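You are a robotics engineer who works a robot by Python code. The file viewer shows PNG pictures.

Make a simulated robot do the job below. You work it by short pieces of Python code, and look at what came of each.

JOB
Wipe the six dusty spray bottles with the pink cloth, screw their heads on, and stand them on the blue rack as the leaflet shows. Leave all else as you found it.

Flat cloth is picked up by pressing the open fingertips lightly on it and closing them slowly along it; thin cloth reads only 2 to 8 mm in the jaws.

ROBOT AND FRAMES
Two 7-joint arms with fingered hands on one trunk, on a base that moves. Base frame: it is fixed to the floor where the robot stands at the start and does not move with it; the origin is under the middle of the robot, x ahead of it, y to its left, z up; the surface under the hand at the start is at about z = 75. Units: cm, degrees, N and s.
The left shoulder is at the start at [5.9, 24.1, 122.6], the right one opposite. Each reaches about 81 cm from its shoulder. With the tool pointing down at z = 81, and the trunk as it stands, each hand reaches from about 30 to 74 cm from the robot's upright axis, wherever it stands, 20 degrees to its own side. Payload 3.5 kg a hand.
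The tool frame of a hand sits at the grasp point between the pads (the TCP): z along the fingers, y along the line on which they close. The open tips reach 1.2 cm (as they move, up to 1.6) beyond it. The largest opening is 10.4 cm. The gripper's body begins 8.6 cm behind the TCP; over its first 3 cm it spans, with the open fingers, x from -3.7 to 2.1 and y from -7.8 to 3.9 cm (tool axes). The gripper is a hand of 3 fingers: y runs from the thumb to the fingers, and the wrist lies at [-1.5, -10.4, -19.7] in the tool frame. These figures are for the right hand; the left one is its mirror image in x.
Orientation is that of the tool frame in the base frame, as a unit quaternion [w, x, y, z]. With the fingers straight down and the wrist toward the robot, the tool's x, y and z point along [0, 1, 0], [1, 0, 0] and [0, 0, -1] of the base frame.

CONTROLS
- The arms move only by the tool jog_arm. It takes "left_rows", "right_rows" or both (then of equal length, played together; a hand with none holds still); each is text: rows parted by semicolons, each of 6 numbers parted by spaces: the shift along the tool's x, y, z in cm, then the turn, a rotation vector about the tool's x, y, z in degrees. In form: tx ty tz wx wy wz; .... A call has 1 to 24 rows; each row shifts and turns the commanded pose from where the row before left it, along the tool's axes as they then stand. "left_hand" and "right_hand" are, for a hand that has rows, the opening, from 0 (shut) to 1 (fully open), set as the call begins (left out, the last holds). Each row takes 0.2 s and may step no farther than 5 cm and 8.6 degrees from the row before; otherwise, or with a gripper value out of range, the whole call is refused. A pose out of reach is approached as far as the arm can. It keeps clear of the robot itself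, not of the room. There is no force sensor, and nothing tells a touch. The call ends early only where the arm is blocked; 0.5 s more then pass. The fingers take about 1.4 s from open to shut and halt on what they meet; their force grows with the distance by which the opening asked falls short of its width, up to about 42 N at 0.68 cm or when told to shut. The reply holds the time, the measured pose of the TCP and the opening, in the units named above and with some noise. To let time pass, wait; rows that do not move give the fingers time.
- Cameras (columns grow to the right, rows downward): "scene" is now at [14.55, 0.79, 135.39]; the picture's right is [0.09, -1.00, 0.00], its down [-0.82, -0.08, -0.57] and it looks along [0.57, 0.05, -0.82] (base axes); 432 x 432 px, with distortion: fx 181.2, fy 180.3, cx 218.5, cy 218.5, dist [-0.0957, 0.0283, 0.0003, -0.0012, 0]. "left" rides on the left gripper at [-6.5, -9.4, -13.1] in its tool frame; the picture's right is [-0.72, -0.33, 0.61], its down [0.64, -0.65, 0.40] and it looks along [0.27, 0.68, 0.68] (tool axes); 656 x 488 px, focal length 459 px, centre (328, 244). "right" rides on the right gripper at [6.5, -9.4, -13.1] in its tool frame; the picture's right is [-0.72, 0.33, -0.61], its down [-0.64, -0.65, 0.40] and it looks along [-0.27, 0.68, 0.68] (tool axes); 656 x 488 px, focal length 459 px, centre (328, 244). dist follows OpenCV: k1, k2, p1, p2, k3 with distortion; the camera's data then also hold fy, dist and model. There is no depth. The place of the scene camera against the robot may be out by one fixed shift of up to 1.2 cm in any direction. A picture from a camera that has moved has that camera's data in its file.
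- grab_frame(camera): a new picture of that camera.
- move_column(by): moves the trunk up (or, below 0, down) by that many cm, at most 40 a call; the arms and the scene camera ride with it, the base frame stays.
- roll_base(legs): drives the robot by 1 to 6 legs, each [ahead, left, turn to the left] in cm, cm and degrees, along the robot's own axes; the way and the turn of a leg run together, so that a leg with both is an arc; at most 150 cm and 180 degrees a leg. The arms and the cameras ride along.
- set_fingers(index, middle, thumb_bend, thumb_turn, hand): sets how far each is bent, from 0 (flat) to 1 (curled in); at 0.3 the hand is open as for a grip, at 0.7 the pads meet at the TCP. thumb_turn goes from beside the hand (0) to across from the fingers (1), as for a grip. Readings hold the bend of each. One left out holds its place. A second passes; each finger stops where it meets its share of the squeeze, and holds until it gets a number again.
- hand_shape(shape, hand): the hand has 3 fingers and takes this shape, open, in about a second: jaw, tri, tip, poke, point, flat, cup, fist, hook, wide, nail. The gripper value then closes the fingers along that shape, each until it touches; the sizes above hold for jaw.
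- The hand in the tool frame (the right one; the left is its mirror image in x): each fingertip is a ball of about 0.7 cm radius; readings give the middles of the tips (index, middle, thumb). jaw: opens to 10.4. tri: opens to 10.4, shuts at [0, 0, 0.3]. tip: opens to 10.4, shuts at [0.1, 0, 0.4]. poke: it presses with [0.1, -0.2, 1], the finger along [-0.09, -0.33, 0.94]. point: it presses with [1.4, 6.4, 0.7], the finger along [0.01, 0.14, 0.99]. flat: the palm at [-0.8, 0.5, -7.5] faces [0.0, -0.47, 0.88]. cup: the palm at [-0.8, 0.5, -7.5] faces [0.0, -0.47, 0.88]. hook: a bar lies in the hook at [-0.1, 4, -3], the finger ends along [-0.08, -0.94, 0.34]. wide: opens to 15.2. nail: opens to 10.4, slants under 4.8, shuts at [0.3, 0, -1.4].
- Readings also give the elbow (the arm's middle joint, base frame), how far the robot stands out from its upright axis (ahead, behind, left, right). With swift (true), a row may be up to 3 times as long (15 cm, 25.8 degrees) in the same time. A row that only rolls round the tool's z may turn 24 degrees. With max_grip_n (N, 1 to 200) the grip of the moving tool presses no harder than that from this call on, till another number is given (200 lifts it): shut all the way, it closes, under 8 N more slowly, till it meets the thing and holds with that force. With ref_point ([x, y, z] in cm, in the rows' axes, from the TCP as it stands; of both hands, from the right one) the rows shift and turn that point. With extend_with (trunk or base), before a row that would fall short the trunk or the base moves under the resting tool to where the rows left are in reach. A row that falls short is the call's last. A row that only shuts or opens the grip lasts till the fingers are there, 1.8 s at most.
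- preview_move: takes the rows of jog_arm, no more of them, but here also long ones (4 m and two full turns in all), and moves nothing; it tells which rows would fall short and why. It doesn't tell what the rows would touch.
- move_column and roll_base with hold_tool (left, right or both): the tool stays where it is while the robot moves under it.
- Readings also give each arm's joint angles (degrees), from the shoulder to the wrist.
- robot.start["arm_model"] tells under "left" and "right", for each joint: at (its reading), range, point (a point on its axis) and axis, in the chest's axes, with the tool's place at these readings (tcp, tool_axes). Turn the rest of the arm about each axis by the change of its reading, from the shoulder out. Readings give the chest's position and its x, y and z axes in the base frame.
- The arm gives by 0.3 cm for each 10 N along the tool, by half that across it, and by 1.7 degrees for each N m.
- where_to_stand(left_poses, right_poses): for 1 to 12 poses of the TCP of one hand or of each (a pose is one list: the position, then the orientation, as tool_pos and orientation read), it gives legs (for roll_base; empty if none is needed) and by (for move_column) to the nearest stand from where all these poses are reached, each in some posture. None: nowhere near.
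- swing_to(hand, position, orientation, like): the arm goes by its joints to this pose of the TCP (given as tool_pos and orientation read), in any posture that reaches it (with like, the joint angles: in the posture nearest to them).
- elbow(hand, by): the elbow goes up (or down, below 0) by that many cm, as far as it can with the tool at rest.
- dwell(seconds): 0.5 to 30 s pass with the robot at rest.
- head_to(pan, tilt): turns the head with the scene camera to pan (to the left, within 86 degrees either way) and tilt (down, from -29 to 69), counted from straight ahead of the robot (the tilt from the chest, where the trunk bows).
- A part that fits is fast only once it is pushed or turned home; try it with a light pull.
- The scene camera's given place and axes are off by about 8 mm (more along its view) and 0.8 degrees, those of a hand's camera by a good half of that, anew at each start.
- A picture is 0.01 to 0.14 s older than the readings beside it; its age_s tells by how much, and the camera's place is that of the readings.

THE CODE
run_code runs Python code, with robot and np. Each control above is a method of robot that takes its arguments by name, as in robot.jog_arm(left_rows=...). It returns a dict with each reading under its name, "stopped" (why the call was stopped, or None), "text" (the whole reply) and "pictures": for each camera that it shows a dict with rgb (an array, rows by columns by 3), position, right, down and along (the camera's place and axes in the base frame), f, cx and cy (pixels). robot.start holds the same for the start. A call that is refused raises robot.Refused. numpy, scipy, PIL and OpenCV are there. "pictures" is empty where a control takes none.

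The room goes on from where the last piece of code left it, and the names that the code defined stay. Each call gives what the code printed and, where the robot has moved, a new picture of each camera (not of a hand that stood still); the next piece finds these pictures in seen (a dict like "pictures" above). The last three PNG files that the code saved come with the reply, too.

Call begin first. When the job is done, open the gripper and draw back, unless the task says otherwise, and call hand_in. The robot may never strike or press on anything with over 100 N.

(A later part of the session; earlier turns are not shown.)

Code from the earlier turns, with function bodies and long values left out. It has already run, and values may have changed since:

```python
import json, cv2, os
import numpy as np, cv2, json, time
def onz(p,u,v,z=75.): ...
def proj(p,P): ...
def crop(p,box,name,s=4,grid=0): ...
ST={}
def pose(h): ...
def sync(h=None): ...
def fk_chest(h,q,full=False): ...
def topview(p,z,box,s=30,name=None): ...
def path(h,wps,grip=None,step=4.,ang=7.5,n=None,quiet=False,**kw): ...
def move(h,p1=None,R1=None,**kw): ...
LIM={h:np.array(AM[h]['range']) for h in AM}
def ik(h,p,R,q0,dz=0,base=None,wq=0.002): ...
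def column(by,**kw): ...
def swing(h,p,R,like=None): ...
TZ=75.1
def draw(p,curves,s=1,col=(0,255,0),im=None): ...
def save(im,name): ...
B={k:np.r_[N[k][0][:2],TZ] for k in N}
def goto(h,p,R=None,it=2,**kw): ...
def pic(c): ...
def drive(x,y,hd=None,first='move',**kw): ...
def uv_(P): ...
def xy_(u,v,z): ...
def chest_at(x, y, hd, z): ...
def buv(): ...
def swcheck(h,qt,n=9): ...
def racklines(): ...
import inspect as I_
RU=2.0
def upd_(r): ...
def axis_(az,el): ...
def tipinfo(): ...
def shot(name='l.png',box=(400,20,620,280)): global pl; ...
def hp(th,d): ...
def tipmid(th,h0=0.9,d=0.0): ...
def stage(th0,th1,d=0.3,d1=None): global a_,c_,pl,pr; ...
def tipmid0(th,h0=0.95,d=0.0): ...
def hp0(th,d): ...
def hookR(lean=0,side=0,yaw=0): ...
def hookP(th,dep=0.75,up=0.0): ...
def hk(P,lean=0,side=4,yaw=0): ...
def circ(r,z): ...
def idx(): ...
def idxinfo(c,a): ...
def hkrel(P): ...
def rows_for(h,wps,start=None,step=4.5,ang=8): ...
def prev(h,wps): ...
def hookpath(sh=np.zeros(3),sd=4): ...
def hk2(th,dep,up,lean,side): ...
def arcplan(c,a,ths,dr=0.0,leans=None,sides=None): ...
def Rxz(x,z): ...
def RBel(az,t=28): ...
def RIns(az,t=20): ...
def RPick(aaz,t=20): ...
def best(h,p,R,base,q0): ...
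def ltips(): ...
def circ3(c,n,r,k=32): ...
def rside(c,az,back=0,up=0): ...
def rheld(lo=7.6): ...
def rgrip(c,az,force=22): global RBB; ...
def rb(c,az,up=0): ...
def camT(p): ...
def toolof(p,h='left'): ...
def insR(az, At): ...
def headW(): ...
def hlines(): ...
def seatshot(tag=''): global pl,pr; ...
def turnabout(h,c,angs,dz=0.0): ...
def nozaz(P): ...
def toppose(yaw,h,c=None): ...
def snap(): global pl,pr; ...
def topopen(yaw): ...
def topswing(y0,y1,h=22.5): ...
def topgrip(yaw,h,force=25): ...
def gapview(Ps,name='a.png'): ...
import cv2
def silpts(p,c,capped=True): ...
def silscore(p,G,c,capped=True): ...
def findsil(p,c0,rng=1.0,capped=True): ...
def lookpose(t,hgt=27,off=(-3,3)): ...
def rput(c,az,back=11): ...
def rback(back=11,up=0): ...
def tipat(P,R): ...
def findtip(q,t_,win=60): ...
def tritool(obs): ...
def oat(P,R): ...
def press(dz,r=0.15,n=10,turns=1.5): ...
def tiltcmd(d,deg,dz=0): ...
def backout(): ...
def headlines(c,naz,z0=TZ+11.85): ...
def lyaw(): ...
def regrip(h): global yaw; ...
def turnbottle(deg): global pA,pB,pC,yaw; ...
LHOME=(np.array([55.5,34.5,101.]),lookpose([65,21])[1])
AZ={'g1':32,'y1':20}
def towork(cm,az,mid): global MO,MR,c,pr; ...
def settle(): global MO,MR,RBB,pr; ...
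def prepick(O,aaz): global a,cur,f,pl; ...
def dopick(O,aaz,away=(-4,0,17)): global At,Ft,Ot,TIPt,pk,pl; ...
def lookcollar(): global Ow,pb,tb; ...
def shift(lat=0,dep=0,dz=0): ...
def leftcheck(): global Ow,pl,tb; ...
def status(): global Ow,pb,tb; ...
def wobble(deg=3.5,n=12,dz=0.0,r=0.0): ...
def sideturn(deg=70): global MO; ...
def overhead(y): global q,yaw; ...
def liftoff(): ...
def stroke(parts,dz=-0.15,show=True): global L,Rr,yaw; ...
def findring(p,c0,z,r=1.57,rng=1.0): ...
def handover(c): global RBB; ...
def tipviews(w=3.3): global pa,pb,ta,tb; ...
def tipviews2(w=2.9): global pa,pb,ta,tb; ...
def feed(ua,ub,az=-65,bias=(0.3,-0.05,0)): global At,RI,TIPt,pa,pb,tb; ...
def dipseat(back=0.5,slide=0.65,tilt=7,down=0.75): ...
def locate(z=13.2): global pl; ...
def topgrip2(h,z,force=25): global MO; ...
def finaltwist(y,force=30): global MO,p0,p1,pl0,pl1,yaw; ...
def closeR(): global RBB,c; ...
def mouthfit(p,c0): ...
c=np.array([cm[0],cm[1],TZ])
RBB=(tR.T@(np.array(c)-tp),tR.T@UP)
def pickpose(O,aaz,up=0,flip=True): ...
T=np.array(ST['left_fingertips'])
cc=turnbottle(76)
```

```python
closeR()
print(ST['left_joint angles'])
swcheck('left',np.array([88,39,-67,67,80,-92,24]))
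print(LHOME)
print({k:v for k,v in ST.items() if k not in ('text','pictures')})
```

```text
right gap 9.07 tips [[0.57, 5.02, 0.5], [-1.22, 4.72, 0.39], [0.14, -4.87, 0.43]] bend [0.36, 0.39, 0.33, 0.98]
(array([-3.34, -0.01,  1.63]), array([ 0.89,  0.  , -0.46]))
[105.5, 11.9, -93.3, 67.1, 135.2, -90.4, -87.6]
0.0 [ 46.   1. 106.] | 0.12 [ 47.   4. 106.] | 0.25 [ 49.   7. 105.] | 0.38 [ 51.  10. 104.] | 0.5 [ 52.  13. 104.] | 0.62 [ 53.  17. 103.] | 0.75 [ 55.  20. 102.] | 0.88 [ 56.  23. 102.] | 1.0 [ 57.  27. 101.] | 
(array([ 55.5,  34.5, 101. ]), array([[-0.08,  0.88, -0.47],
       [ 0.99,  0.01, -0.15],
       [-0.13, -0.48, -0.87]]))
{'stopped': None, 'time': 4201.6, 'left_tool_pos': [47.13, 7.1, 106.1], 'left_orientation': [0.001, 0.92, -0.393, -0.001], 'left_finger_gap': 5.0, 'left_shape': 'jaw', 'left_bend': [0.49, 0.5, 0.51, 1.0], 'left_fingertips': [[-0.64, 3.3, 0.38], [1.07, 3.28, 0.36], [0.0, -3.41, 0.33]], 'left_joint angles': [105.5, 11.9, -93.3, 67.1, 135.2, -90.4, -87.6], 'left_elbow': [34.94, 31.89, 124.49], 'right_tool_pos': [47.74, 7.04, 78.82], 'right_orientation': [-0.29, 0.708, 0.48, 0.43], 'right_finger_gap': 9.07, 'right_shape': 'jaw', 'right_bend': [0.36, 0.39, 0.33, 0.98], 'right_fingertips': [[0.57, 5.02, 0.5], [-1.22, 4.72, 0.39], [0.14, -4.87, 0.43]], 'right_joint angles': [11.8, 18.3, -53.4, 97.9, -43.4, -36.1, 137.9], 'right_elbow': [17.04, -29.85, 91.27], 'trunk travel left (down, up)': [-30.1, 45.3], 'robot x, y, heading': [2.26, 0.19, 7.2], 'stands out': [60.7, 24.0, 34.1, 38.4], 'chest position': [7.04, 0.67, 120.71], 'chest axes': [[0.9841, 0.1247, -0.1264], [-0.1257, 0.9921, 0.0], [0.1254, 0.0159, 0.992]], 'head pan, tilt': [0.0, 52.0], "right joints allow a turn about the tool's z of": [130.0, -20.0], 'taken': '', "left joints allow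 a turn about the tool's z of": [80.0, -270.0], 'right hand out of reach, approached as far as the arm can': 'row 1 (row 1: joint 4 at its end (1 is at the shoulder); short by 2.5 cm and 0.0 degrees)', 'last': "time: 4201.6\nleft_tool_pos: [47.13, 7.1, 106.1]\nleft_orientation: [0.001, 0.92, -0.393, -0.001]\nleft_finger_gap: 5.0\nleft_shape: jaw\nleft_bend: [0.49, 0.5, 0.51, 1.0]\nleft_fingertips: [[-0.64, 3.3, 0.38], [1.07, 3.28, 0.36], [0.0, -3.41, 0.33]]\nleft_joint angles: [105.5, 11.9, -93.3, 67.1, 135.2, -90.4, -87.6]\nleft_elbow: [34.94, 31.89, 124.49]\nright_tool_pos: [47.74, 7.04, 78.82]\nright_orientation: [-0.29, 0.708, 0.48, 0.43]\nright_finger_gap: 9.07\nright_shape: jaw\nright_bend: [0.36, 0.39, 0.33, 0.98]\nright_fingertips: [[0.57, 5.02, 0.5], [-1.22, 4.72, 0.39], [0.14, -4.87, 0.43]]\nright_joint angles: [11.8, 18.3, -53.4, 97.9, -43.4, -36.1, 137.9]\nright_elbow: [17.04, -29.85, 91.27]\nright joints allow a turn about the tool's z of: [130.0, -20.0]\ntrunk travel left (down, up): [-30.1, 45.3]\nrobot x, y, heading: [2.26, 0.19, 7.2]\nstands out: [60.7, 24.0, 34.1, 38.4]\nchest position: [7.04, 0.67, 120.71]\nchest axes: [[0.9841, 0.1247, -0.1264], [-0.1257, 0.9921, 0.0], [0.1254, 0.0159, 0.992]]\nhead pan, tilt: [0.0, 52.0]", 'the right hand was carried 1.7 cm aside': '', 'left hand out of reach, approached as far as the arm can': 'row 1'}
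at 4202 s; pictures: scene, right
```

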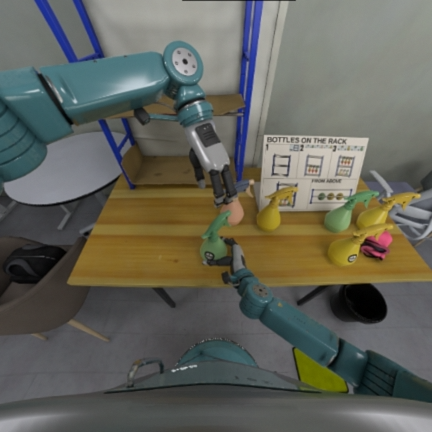

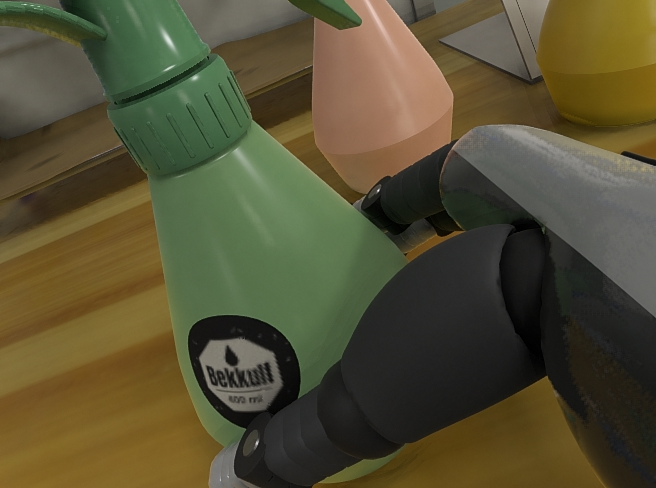

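```python
swing('left',*LHOME,like=[88,39,-67,67,80,-92,24])
```

```text
left swung to [ 55.6   34.36 100.97] (array([ 0.1 , -0.14, -0.03]), np.float64(0.27806344288425777)) [88.9, 39.1, -69.0, 67.1, 81.1, -91.2, 24.0]
at 4205 s; pictures: scene, left
```

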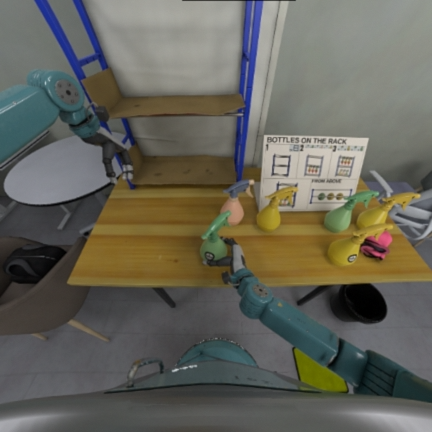

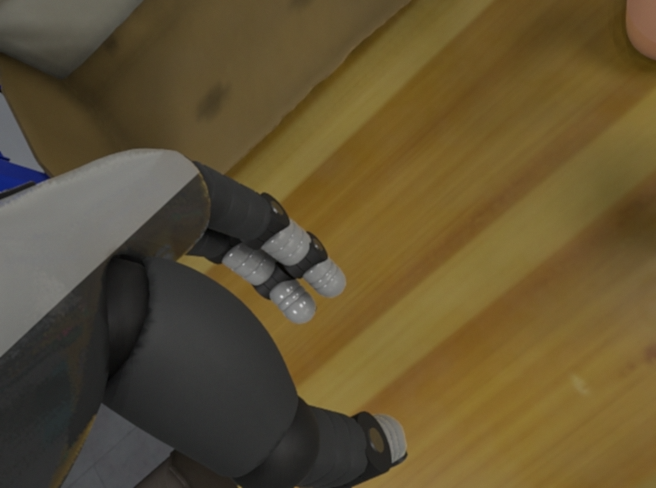

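```python
print(RBB, RU)
RBB0=(np.array([-3.34,0,1.63]),RBB[1])
def shelfpose(u,v,z,az,up=0,back=0):
    R=RBel(az); return xy_(u,v,z)+[0,0,up]-R@RBB0[0]-axis_(az,0)*back,R
qr=np.array(ST['right_joint angles'])
print(LIM['right'])
def trystand(bu,bv,hd,cz,poses,q0=[30,20,-50,60,-40,-20,120]):
    x,y,_=xy_(bu,bv,0); base=chest_at(x,y,hd,cz); out=[]; q=np.array(q0,float)
    for p,R in poses:
        q,e,m=ik('right',p,R,q,base=base); el=base[0]+base[1]@fk_chest('right',q,True)[2][3][0]
        out.append((round(float(e),2),round(float(m),1),q.round(0),np.r_[uv_(el)[:2],el[2]].round(0)))
    return out
for v0 in (27.5,15.5,3.3):
  for (bu,bv,hd,cz) in [(16,v0+12,7.3,112),(18,v0+2,20,112),(16,v0-6,30,112)]:
    print(v0,(bu,bv,hd,cz))
    for o in trystand(bu,bv,hd,cz,[shelfpose(92.3,v0,80.3,32.3,0,b) for b in (22,10,0)]): print('    ',o)
```

```text
(array([-3.34, -0.01,  1.63]), array([ 0.89,  0.  , -0.46])) 2.0
[[ -66.  170.]
 [ -23.  147.]
 [-147.  147.]
 [   2.  144.]
 [-164.  164.]
 [-115.  115.]
 [-172.  172.]]
27.5 (16, 39.5, 7.3, 112)
     (0.0, 20.8, array([  9.,   8., -15., 123., -30., -60., 107.]), array([27., 12., 81.]))
     (0.0, 24.6, array([ 30.,   2., -20.,  97., -33., -58., 113.]), array([38., 16., 84.]))
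     (0.0, 19.2, array([ 49.,  -4., -24.,  67., -38., -51., 125.]), array([46., 19., 89.]))
27.5 (18, 29.5, 20, 112)
     (0.0, 13.5, array([  1.,   4., -19., 130., -48., -67., 117.]), array([30.,  6., 82.]))
     (0.0, 22.7, array([ 23.,  -0., -19., 107., -46., -67., 119.]), array([40., 11., 82.]))
     (0.0, 20.1, array([ 41.,  -3., -20.,  80., -45., -62., 127.]), array([49., 14., 86.]))
27.5 (16, 21.5, 30, 112)
     (0.0, 17.1, array([  4.,   0., -20., 127., -56., -74., 122.]), array([32.,  3., 81.]))
     (0.0, 21.1, array([ 25.,  -2., -16., 103., -52., -71., 124.]), array([42.,  8., 83.]))
     (0.0, 19.5, array([ 44.,  -3., -15.,  75., -51., -65., 132.]), array([50., 12., 87.]))
15.5 (16, 27.5, 7.3, 112)
     (0.0, 20.8, array([  9.,   8., -15., 123., -30., -60., 107.]), array([27.,  0., 81.]))
     (0.0, 24.6, array([ 30.,   2., -20.,  97., -33., -58., 113.]), array([38.,  4., 84.]))
     (0.0, 19.2, array([ 49.,  -4., -24.,  67., -38., -51., 125.]), array([46.,  7., 89.]))
15.5 (18, 17.5, 20, 112)
     (0.0, 13.5, array([  1.,   4., -19., 130., -48., -67., 117.]), array([30., -6., 82.]))
     (0.0, 22.7, array([ 23.,  -0., -19., 107., -46., -67., 119.]), array([40., -1., 82.]))
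     (0.0, 20.1, array([ 41.,  -3., -20.,  80., -45., -62., 127.]), array([49.,  2., 86.]))
15.5 (16, 9.5, 30, 112)
     (0.0, 17.1, array([  4.,   0., -20., 127., -56., -74., 122.]), array([32., -9., 81.]))
     (0.0, 21.1, array([ 25.,  -2., -16., 103., -52., -71., 124.]), array([42., -4., 83.]))
     (0.0, 19.5, array([ 44.,  -3., -15.,  75., -51., -65., 132.]), array([50.,  0., 87.]))
3.3 (16, 15.3, 7.3, 112)
     (0.0, 20.8, array([  9.,   8., -15., 123., -30., -60., 107.]), array([ 27., -12.,  81.]))
     (0.0, 24.6, array([ 30.,   2., -20.,  97., -33., -58., 113.]), array([38., -9., 84.]))
     (0.0, 19.2, array([ 49.,  -4., -24.,  67., -38., -51., 125.]), array([46., -6., 89.]))
3.3 (18, 5.3, 20, 112)
     (0.0, 13.5, array([  1.,   4., -19., 130., -48., -67., 117.]), array([ 30., -18.,  82.]))
     (0.0, 22.7, array([ 23.,  -0., -19., 107., -46., -67., 119.]), array([ 40., -13.,  82.]))
     (0.0, 20.1, array([ 41.,  -3., -20.,  80., -45., -62., 127.]), array([ 49., -10.,  86.]))
3.3 (16, -2.7, 30, 112)
     (0.0, 17.1, array([  4.,   0., -20., 127., -56., -74., 122.]), array([ 32., -21.,  81.]))
     (0.0, 21.1, array([ 25.,  -2., -16., 103., -52., -71., 124.]), array([ 42., -16.,  83.]))
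     (0.0, 19.5, array([ 44.,  -3., -15.,  75., -51., -65., 132.]), array([ 50., -12.,  87.]))
at 4205 s; pictures: none, as the robot has not moved
```

```python
ps=pic('scene'); crop(ps,(0,120,432,400),'a.png',4,20)
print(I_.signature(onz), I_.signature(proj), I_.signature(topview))
for px in [(173,306),(299,303),(45,339),(108,341)]:
    P=onz(ps,px,0); print(px,P,uv_(P))
import os; print(sorted(f for f in os.listdir('.') if f.endswith('.png')))
```

```text
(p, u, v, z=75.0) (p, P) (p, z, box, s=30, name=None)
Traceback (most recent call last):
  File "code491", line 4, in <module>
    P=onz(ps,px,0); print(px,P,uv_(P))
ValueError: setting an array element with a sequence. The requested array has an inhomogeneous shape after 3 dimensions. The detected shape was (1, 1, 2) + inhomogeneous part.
at 4205 s; pictures: a.png
```

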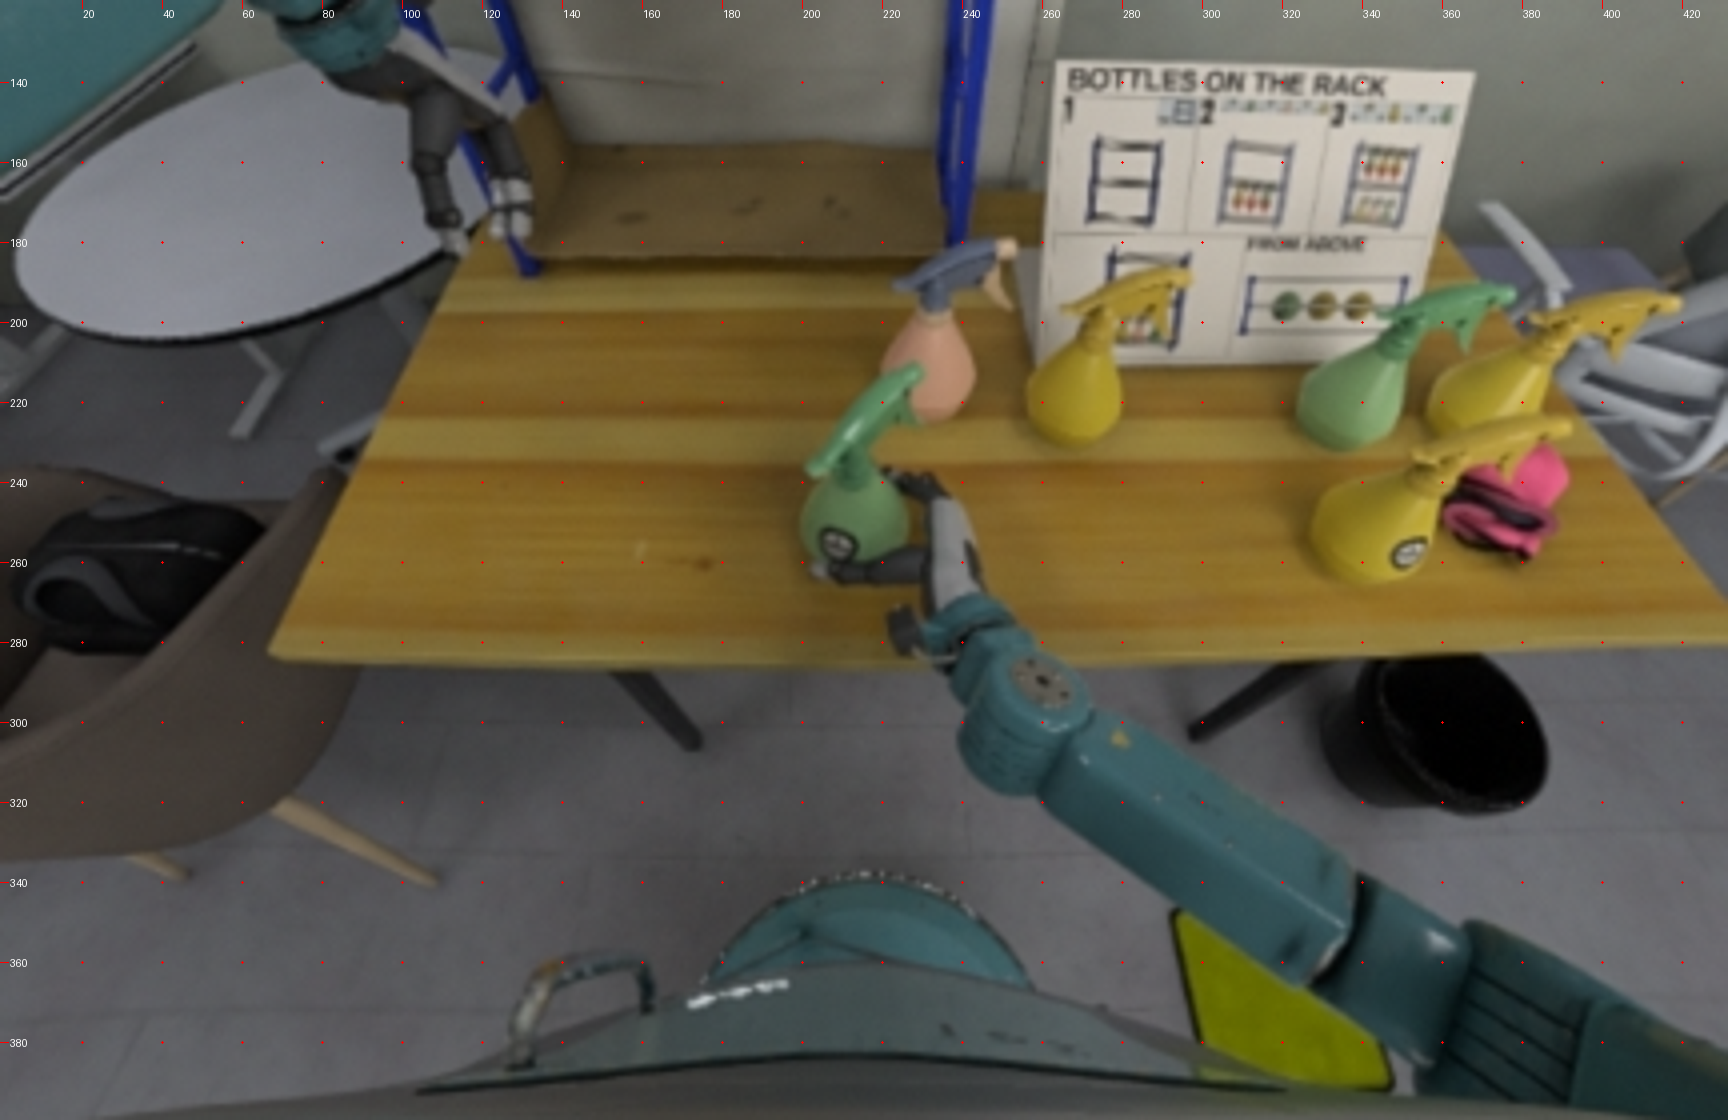

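```python
for px in [(173,306),(299,303),(45,339),(108,341)]:
    P=onz(ps,*px,0); print(px,P,uv_(P))
for px in [(85,237),(75,255),(90,290),(60,323),(20,333)]:
    for z in (80,45):
        P=onz(ps,*px,z); print(px,z,uv_(P))
print(uv_(onz(ps,229,211,TZ+18.7)),uv_(onz(ps,204,236,TZ+16)))
a,b=onz(ps,229,211,TZ+18.7),onz(ps,204,236,TZ+16); print(np.degrees(np.arctan2(*(a-b)[[1,0]])))
import os; print(sorted(f for f in os.listdir('.') if f.endswith('.png')))
```

```text
(173, 306) [41.14 36.76  0.  ] [45.48 31.23  0.  ]
(299, 303) [ 53.55 -50.66   0.  ] [ 46.68 -57.05   0.  ]
(45, 339) [  8.75 114.12   0.  ] [ 23.18 112.08   0.  ]
(108, 341) [13.97 72.55  0.  ] [23.07 70.18  0.  ]
(85, 237) 80 [51.67 48.27 80.  ]
(85, 237) 45 [73.44 79.86 45.  ]
(75, 255) 80 [44.41 48.59 80.  ]
(75, 255) 45 [61.44 80.38 45.  ]
(90, 290) 80 [32.96 38.2  80.  ]
(90, 290) 45 [42.53 63.23 45.  ]
(60, 323) 80 [23.92 42.95 80.  ]
(60, 323) 45 [27.59 71.07 45.  ]
(20, 333) 80 [21.57 52.3  80.  ]
(20, 333) 45 [23.73 86.52 45.  ]
[52.19 -3.25 93.8 ] [45.34  3.81 91.1 ]
-38.597290689194615
['a.png', 'b.png', 'c.png', 'l.png', 'r.png', 's.png', 's0.png']
at 4205 s; pictures: none, as the robot has not moved
```

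```python
sync('right')
c0=c.copy(); c1=xy_(47,-26,TZ)
w=[rb(c0,68,1.0),rb(c0,68,2.5)]+[rb(c0+(c1-c0)*s,68+(32-68)*s,2.5) for s in np.linspace(0,1,8)[1:]]
path('right',w,step=2.5,quiet=True); rheld()
B['g2']=rput(c1,32); AZ['g2']=32
rback(9)
print(pose('right')[0],ST['right_joint angles'])
```

```text
right goto [ 50.02 -19.79  79.31] err [-0.02 -0.03 -0.11] 0.3 q [-9.6, 31.9, -28.6, 111.4, -51.1, -50.3, 156.1]
put at [ 50.01 -19.93  75.05] [ 47.08 -26.12  75.05]
right gap 10.32 tips [[0.6, 5.86, 0.31], [-1.03, 5.9, 0.39], [0.04, -6.0, 0.16]] bend [0.31, 0.3, 0.33, 0.97]
[ 43.51 -23.88  82.79] [-31.3, 30.5, -12.5, 125.7, -53.1, -42.5, 152.2]
at 4218 s; pictures: scene, right
```

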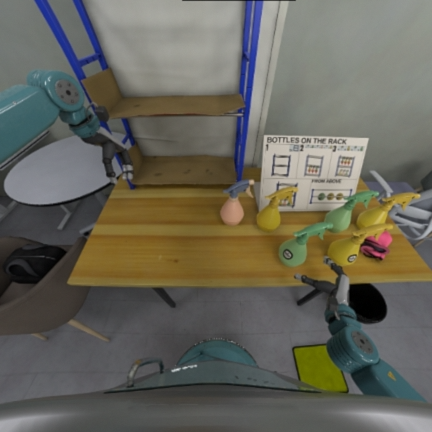

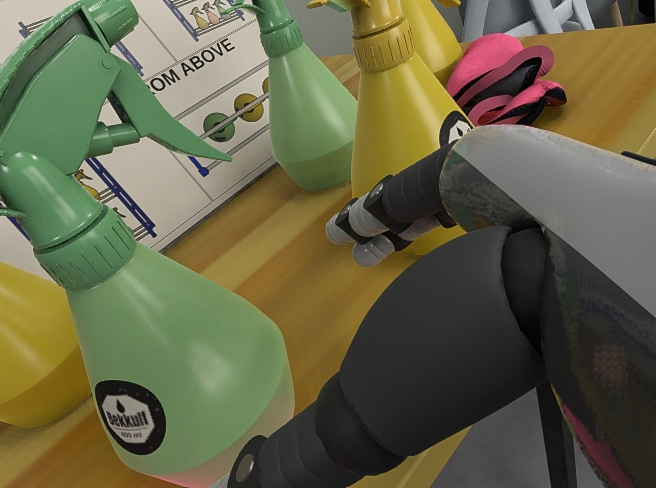

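```python
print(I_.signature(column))
rback(2); column(17); sync('right'); sync('left')
print(pose('right')[0],pose('left')[0],ST['chest position'])
pr=pic('right')
def leafview(p,name='a.png'):
    # rectify on the leaflet's plane
    o=xy_(68.6,-10,75.1); ev=xy_(68.6,-11,75.1)-o; eu=(xy_(76.5,-10,105)-o); eu/=np.linalg.norm(eu)
    s=30; W,H=54*s,35*s
    X,Y=np.meshgrid(np.arange(W)/s,34-np.arange(H)/s)
    P=o+X[...,None]*ev+Y[...,None]*eu
    q=proj(p,P.reshape(-1,3)).reshape(H,W,2).astype(np.float32)
    save(cv2.remap(p['rgb'],q[...,0],q[...,1],cv2.INTER_CUBIC),name)
leafview(pr)
```

```text
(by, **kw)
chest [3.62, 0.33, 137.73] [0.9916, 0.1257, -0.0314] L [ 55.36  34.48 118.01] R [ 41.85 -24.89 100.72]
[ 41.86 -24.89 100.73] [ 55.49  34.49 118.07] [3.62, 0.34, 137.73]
at 4223 s; pictures: scene, right, left, a.png
```

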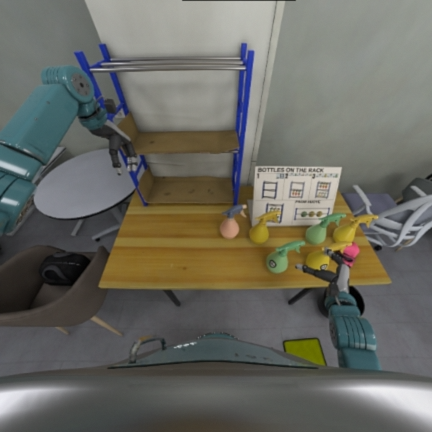

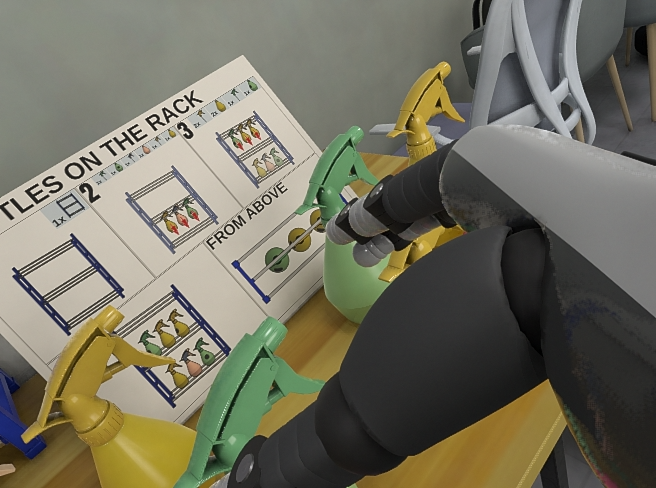

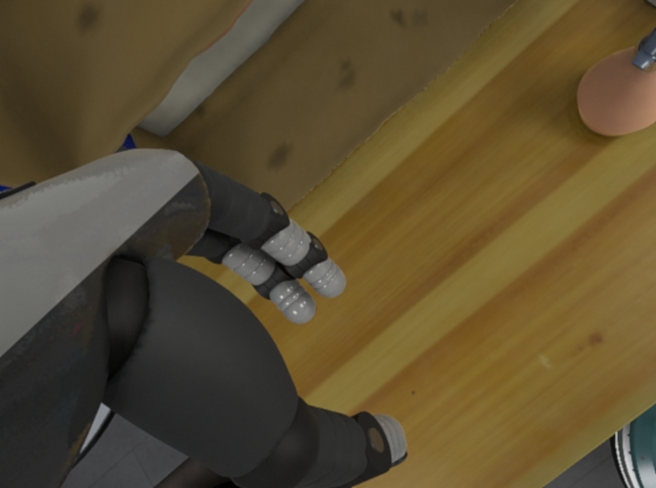

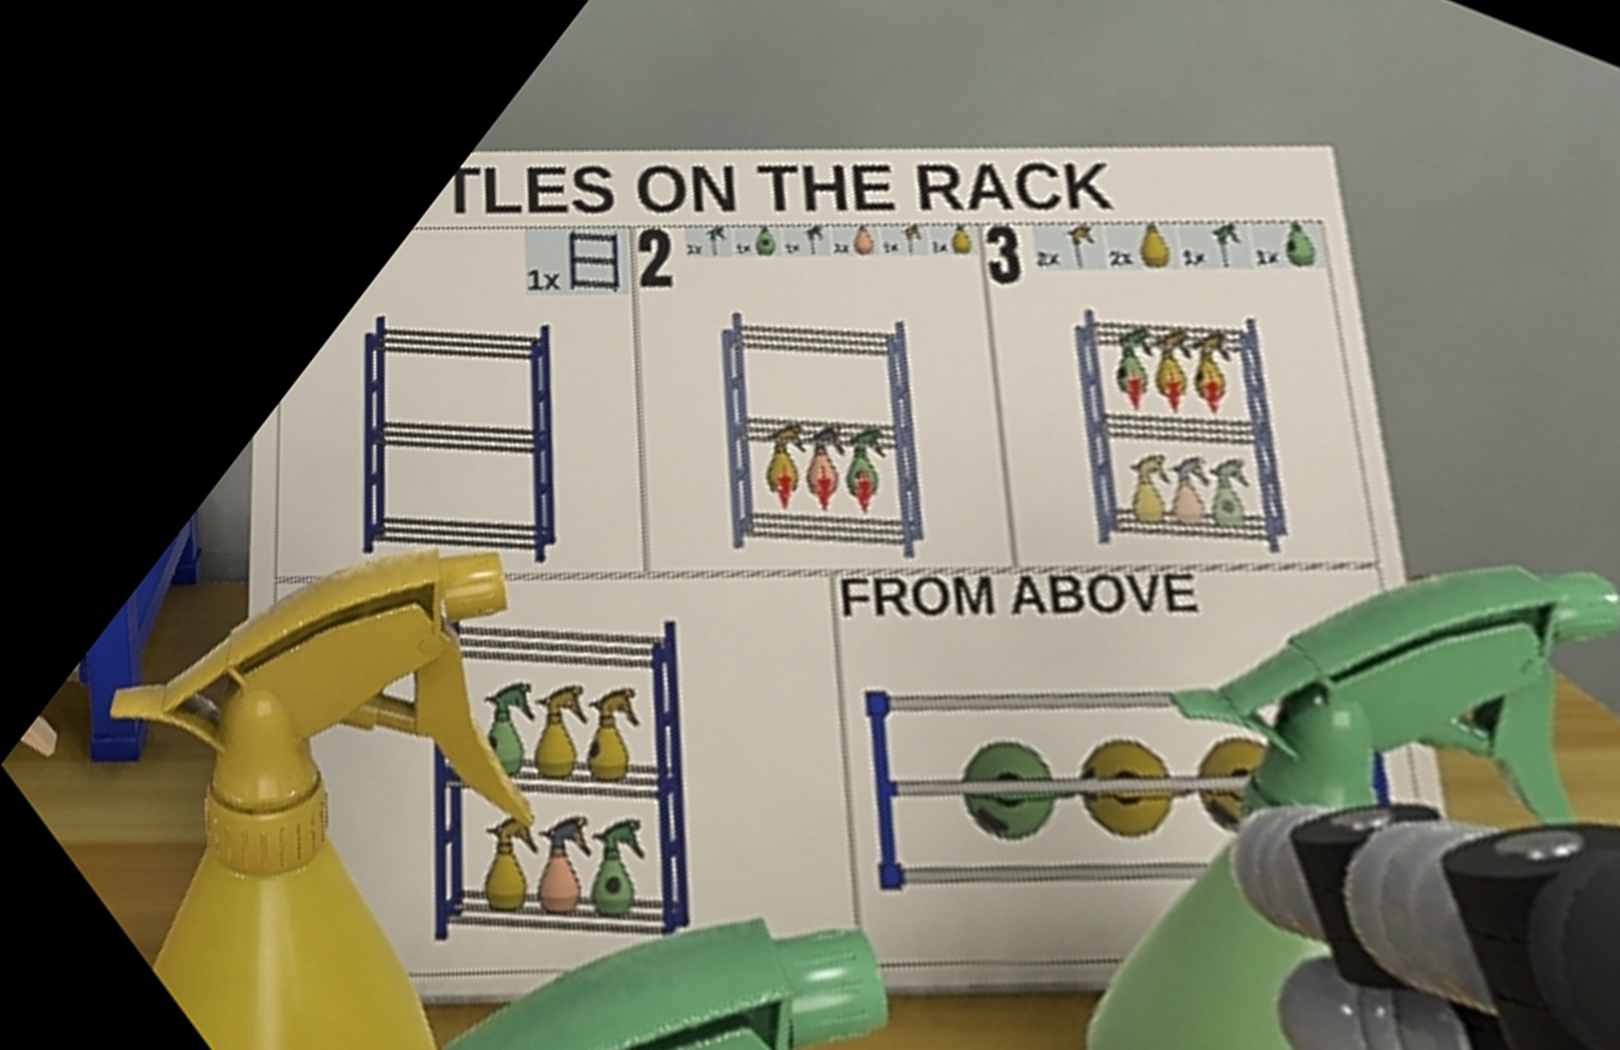

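```python
p,R=rside(B['y3'],25,11.5)
move('right',p+[0,0,17],R,step=2.5,quiet=True); print(ST['right_joint angles'])
column(-15); sync('right'); sync('left')
goto('right',*rside(B['y3'],25,9),it=1,step=1.5)
pr=pic('right'); cc,s=findsil(pr,B['y3']); print(cc,s,B['y3'])
save(draw(pr,headlines(B['y3'],-90),2),'a.png')
```

```text
[-36.3, 17.3, 27.1, 115.5, 7.8, -19.2, 95.5]
chest [6.44, 0.61, 122.74] [0.986, 0.1249, -0.1108] L [ 55.47  34.47 102.97] R [ 42.51 -42.6   86.2 ]
right goto [ 44.69 -41.7   83.15] err [ 0.18 -0.05  0.05] 0.7 q [-27.8, 9.1, 29.8, 110.4, 28.1, -15.6, 67.6]
[ 52.66 -37.8   75.1 ] 8.012825 [ 51.76 -38.28  75.1 ]
at 4231 s; pictures: scene, right, left, a.png
```

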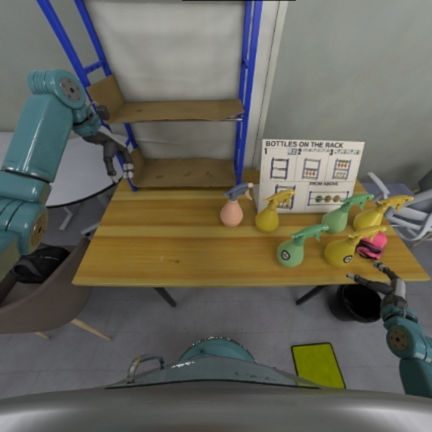

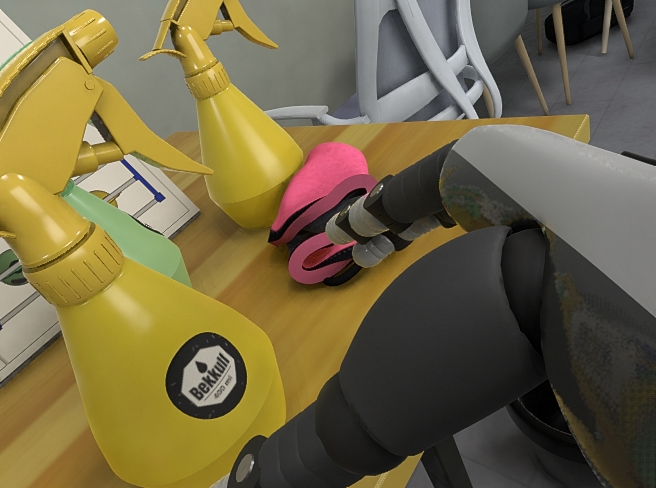

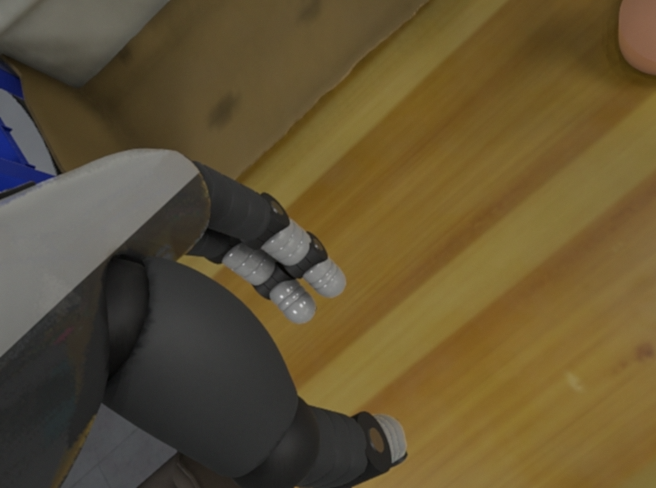

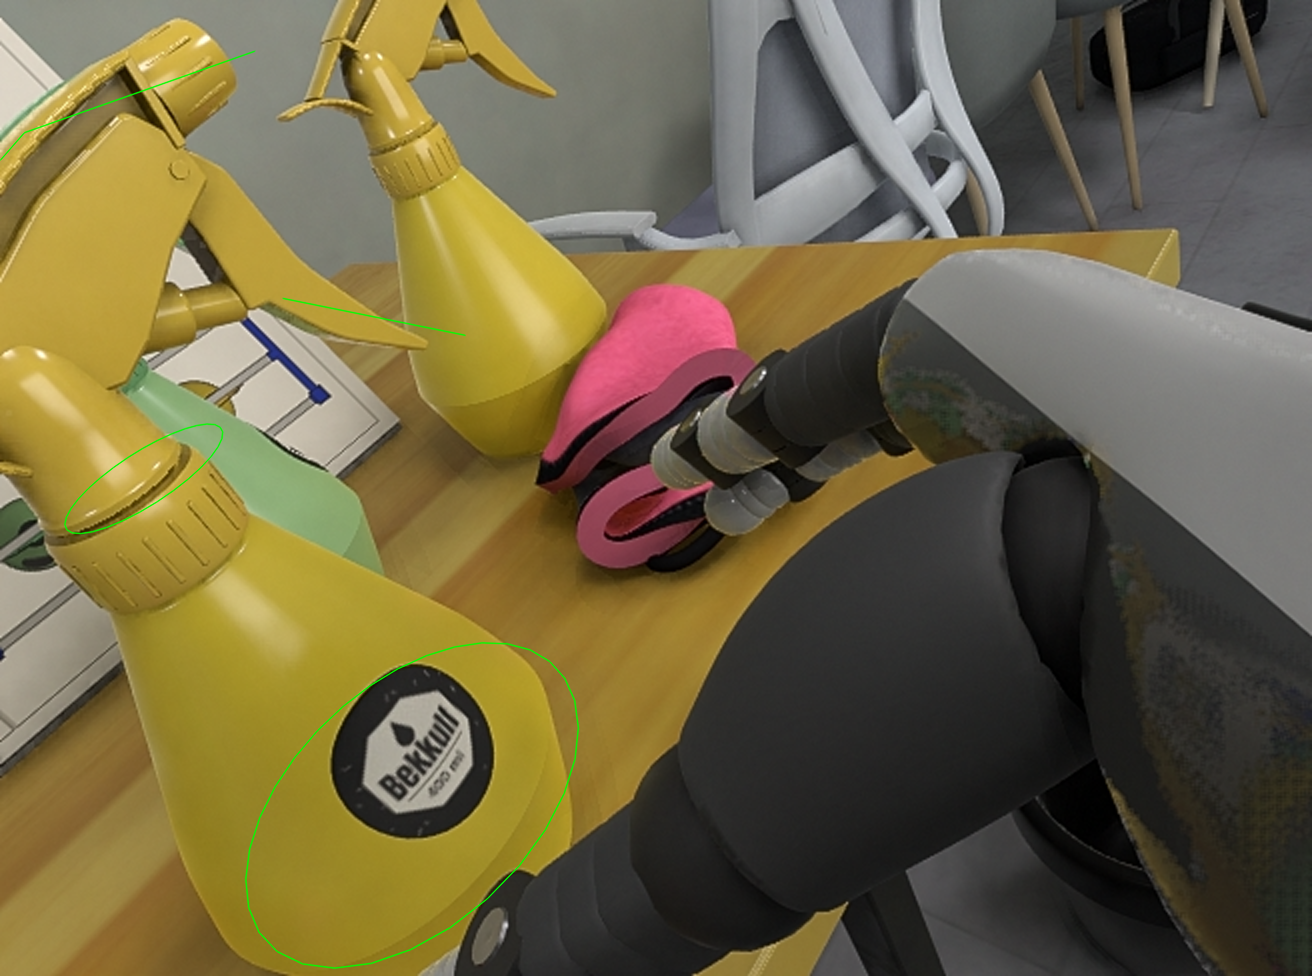

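```python
rgrip(B['y3']+[0.2,0.1,0],25)
pg=pic('right')
move('right',*rb(B['y3']+[0.2,0.1,0],25,3),step=1,quiet=True); rheld()
ph=pic('right'); save(np.hstack([pg['rgb'],ph['rgb']]),'a.png'); print(RBB)
```

```text
right goto [ 51.9  -38.21  78.67] err [-0.02 -0.02 -0.2 ] 0.2 q [-11.3, 4.5, 25.7, 96.4, 20.1, -14.6, 63.0]
right gap 8.69 tips [[0.65, 4.88, 0.45], [-1.14, 4.65, 0.38], [-0.04, -4.92, 0.47]] bend [0.38, 0.4, 0.35, 0.99]
(array([-3.13, -0.03,  1.77]), array([ 0.88,  0.  , -0.47]))
at 4238 s; pictures: scene, right, a.png
```

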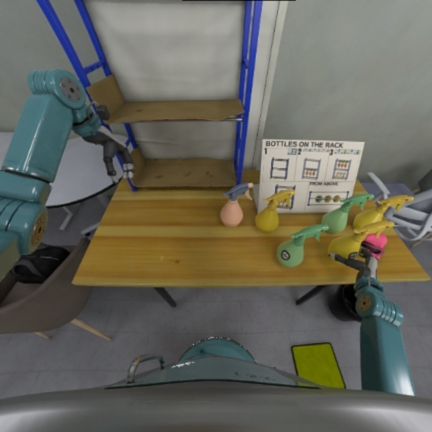

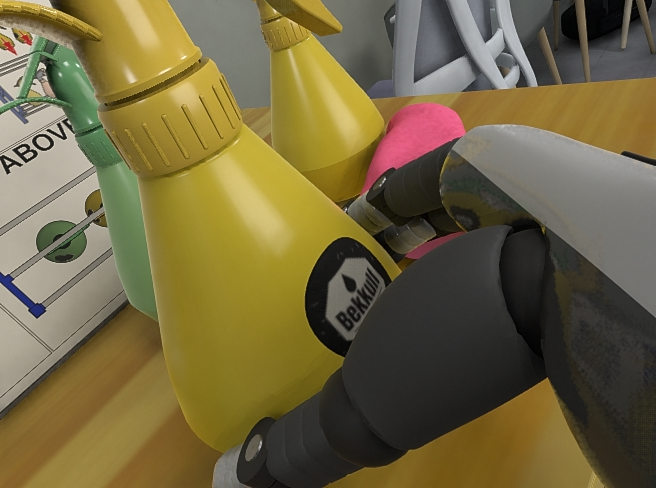

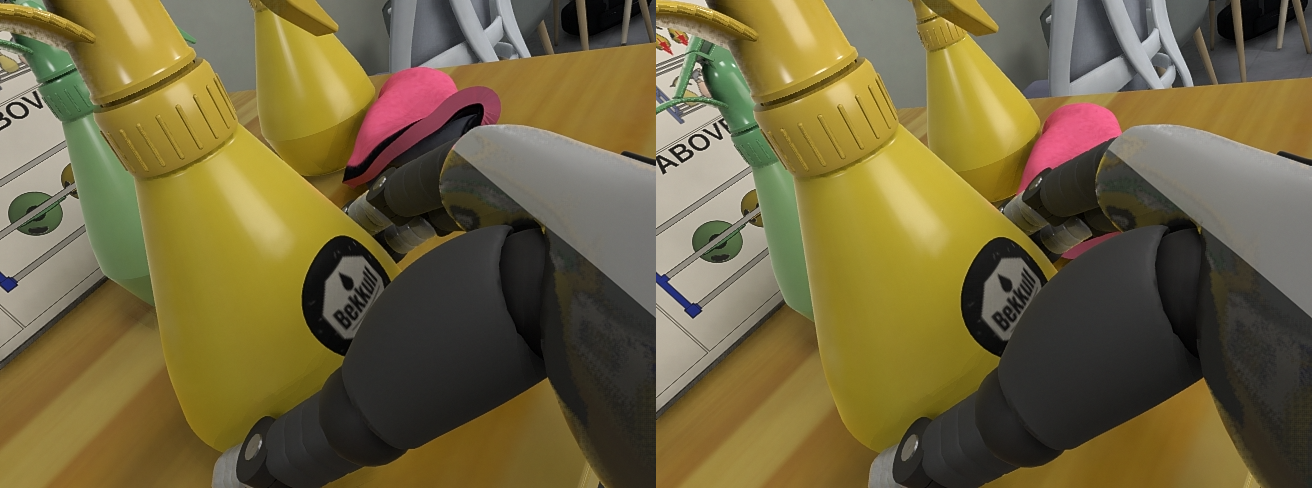

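```python
column(19.5); sync('right'); sync('left'); rheld()
c0=pose('right')[0]+pose('right')[1]@RBB[0]; print(c0,uv_(c0))
c1=xy_(49,-6,c0[2])
path('right',[rb(c0+(c1-c0)*s,25+(20)*s*0,0) for s in np.linspace(0,1,6)[1:]],step=3,quiet=True); rheld()
print(ST['right_joint angles'],ST['right_elbow'])
for v0 in (27.5,):
  for (bu,bv,hd,cz) in [(16,30,27,120),(16,30,27,117),(15,28,32,117),(16,32,20,117)]:
    print(v0,(bu,bv,hd,cz))
    for o in trystand(bu,bv,hd,cz,[shelfpose(92.3,v0,80.3,32.3,u_,b) for b,u_ in ((24,3),(10,3),(0,3),(0,0))],q0=[10,30,-50,100,-40,-40,130]): print('    ',o)
```

```text
chest [3.31, 0.21, 142.28] [0.9919, 0.1257, -0.0187] L [ 55.47  34.49 122.39] R [ 52.03 -38.24 101.06]
[ 52.1  -38.18  97.48] [ 46.83 -44.49  97.48]
[4.0, -1.7, -45.4, 85.8, -66.0, -69.2, 154.6] [11.18, -20.05, 112.18]
27.5 (16, 30, 27, 120)
     (0.0, 20.7, array([ -9.,   3.,  -7., 123., -48., -56., 124.]), array([25.,  7., 90.]))
     (0.0, 22.9, array([ 17.,  -0.,  -7.,  96., -48., -56., 124.]), array([38., 13., 90.]))
     (0.0, 21.0, array([ 37.,  -2.,  -7.,  67., -53., -50., 133.]), array([47., 17., 95.]))
     (0.0, 20.2, array([ 38.,  -3.,  -6.,  60., -58., -46., 140.]), array([47., 17., 95.]))
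27.5 (16, 30, 27, 117)
     (0.0, 13.8, array([ -8.,   4.,  -8., 130., -46., -62., 119.]), array([26.,  6., 87.]))
     (0.0, 23.9, array([ 18.,   1.,  -8., 103., -45., -61., 119.]), array([39., 13., 87.]))
     (0.0, 21.9, array([ 37.,  -1.,  -8.,  76., -48., -55., 126.]), array([47., 17., 91.]))
     (0.0, 22.0, array([ 37.,  -1.,  -8.,  71., -51., -52., 132.]), array([47., 16., 91.]))
27.5 (15, 28, 32, 117)
     (0.0, 13.2, array([ -9.,   3.,  -5., 131., -48., -63., 121.]), array([27.,  5., 87.]))
     (0.0, 24.9, array([ 18.,   2.,  -5., 104., -46., -62., 120.]), array([39., 12., 87.]))
     (0.0, 23.9, array([ 37.,   1.,  -4.,  77., -48., -56., 127.]), array([47., 16., 91.]))
     (0.0, 22.8, array([ 36.,  -0.,  -3.,  72., -53., -52., 132.]), array([47., 16., 91.]))
27.5 (16, 32, 20, 117)
     (0.0, 17.3, array([ -3.,   5., -12., 127., -43., -60., 117.]), array([26.,  8., 87.]))
     (0.0, 23.3, array([ 23.,   0., -14.,  98., -43., -60., 120.]), array([38., 13., 88.]))
     (0.0, 19.8, array([ 42.,  -3., -14.,  68., -47., -53., 129.]), array([47., 17., 93.]))
     (0.0, 19.8, array([ 42.,  -3., -15.,  62., -51., -50., 135.]), array([47., 17., 93.]))
at 4248 s; pictures: scene, right, left
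```

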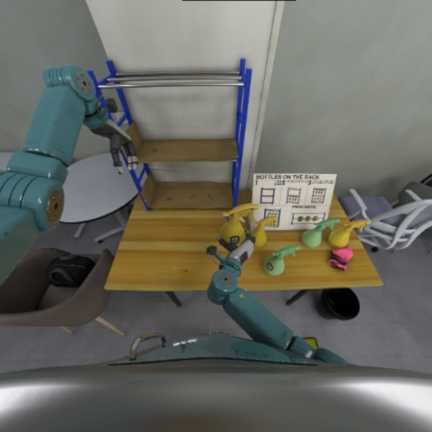

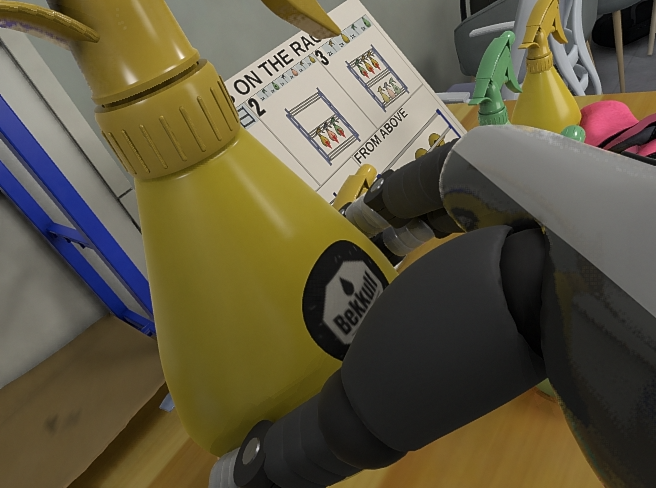

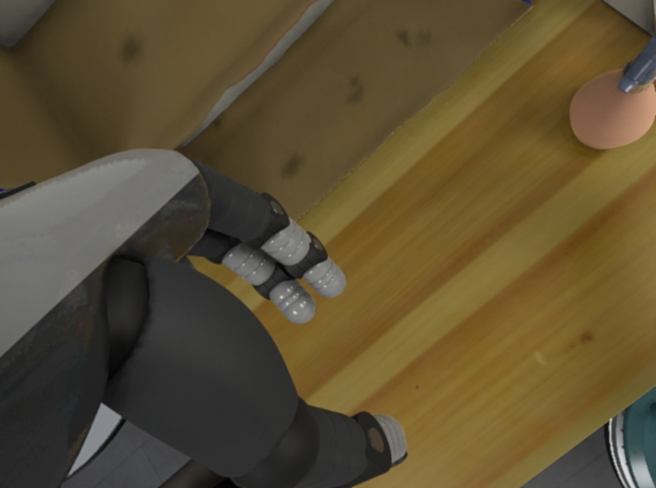

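```python
x,y,_=xy_(15,28,0)
drive(x,y,27,first='turn'); sync('right'); sync('left'); rheld()
print(buv(),ST['robot x, y, heading'],ST['stands out'])
print(uv_(pose('right')[0]),uv_(pose('left')[0]))
upd_(robot.head_to(pan=-25,tilt=48))
ps=pic('scene'); save(draw(ps,racklines(),3),'a.png')
```

```text
base [10.95, 29.35, 26.8] L [ 49.63  79.55 122.54] R [ 55.18  45.21 101.05]
[14.59 27.72] [10.95, 29.35, 26.8] [64.9, 24.0, 38.4, 30.4]
[ 60.27  37.79 101.11] [ 59.34  72.62 122.53]
at 4254 s; pictures: scene, right, left, a.png
```

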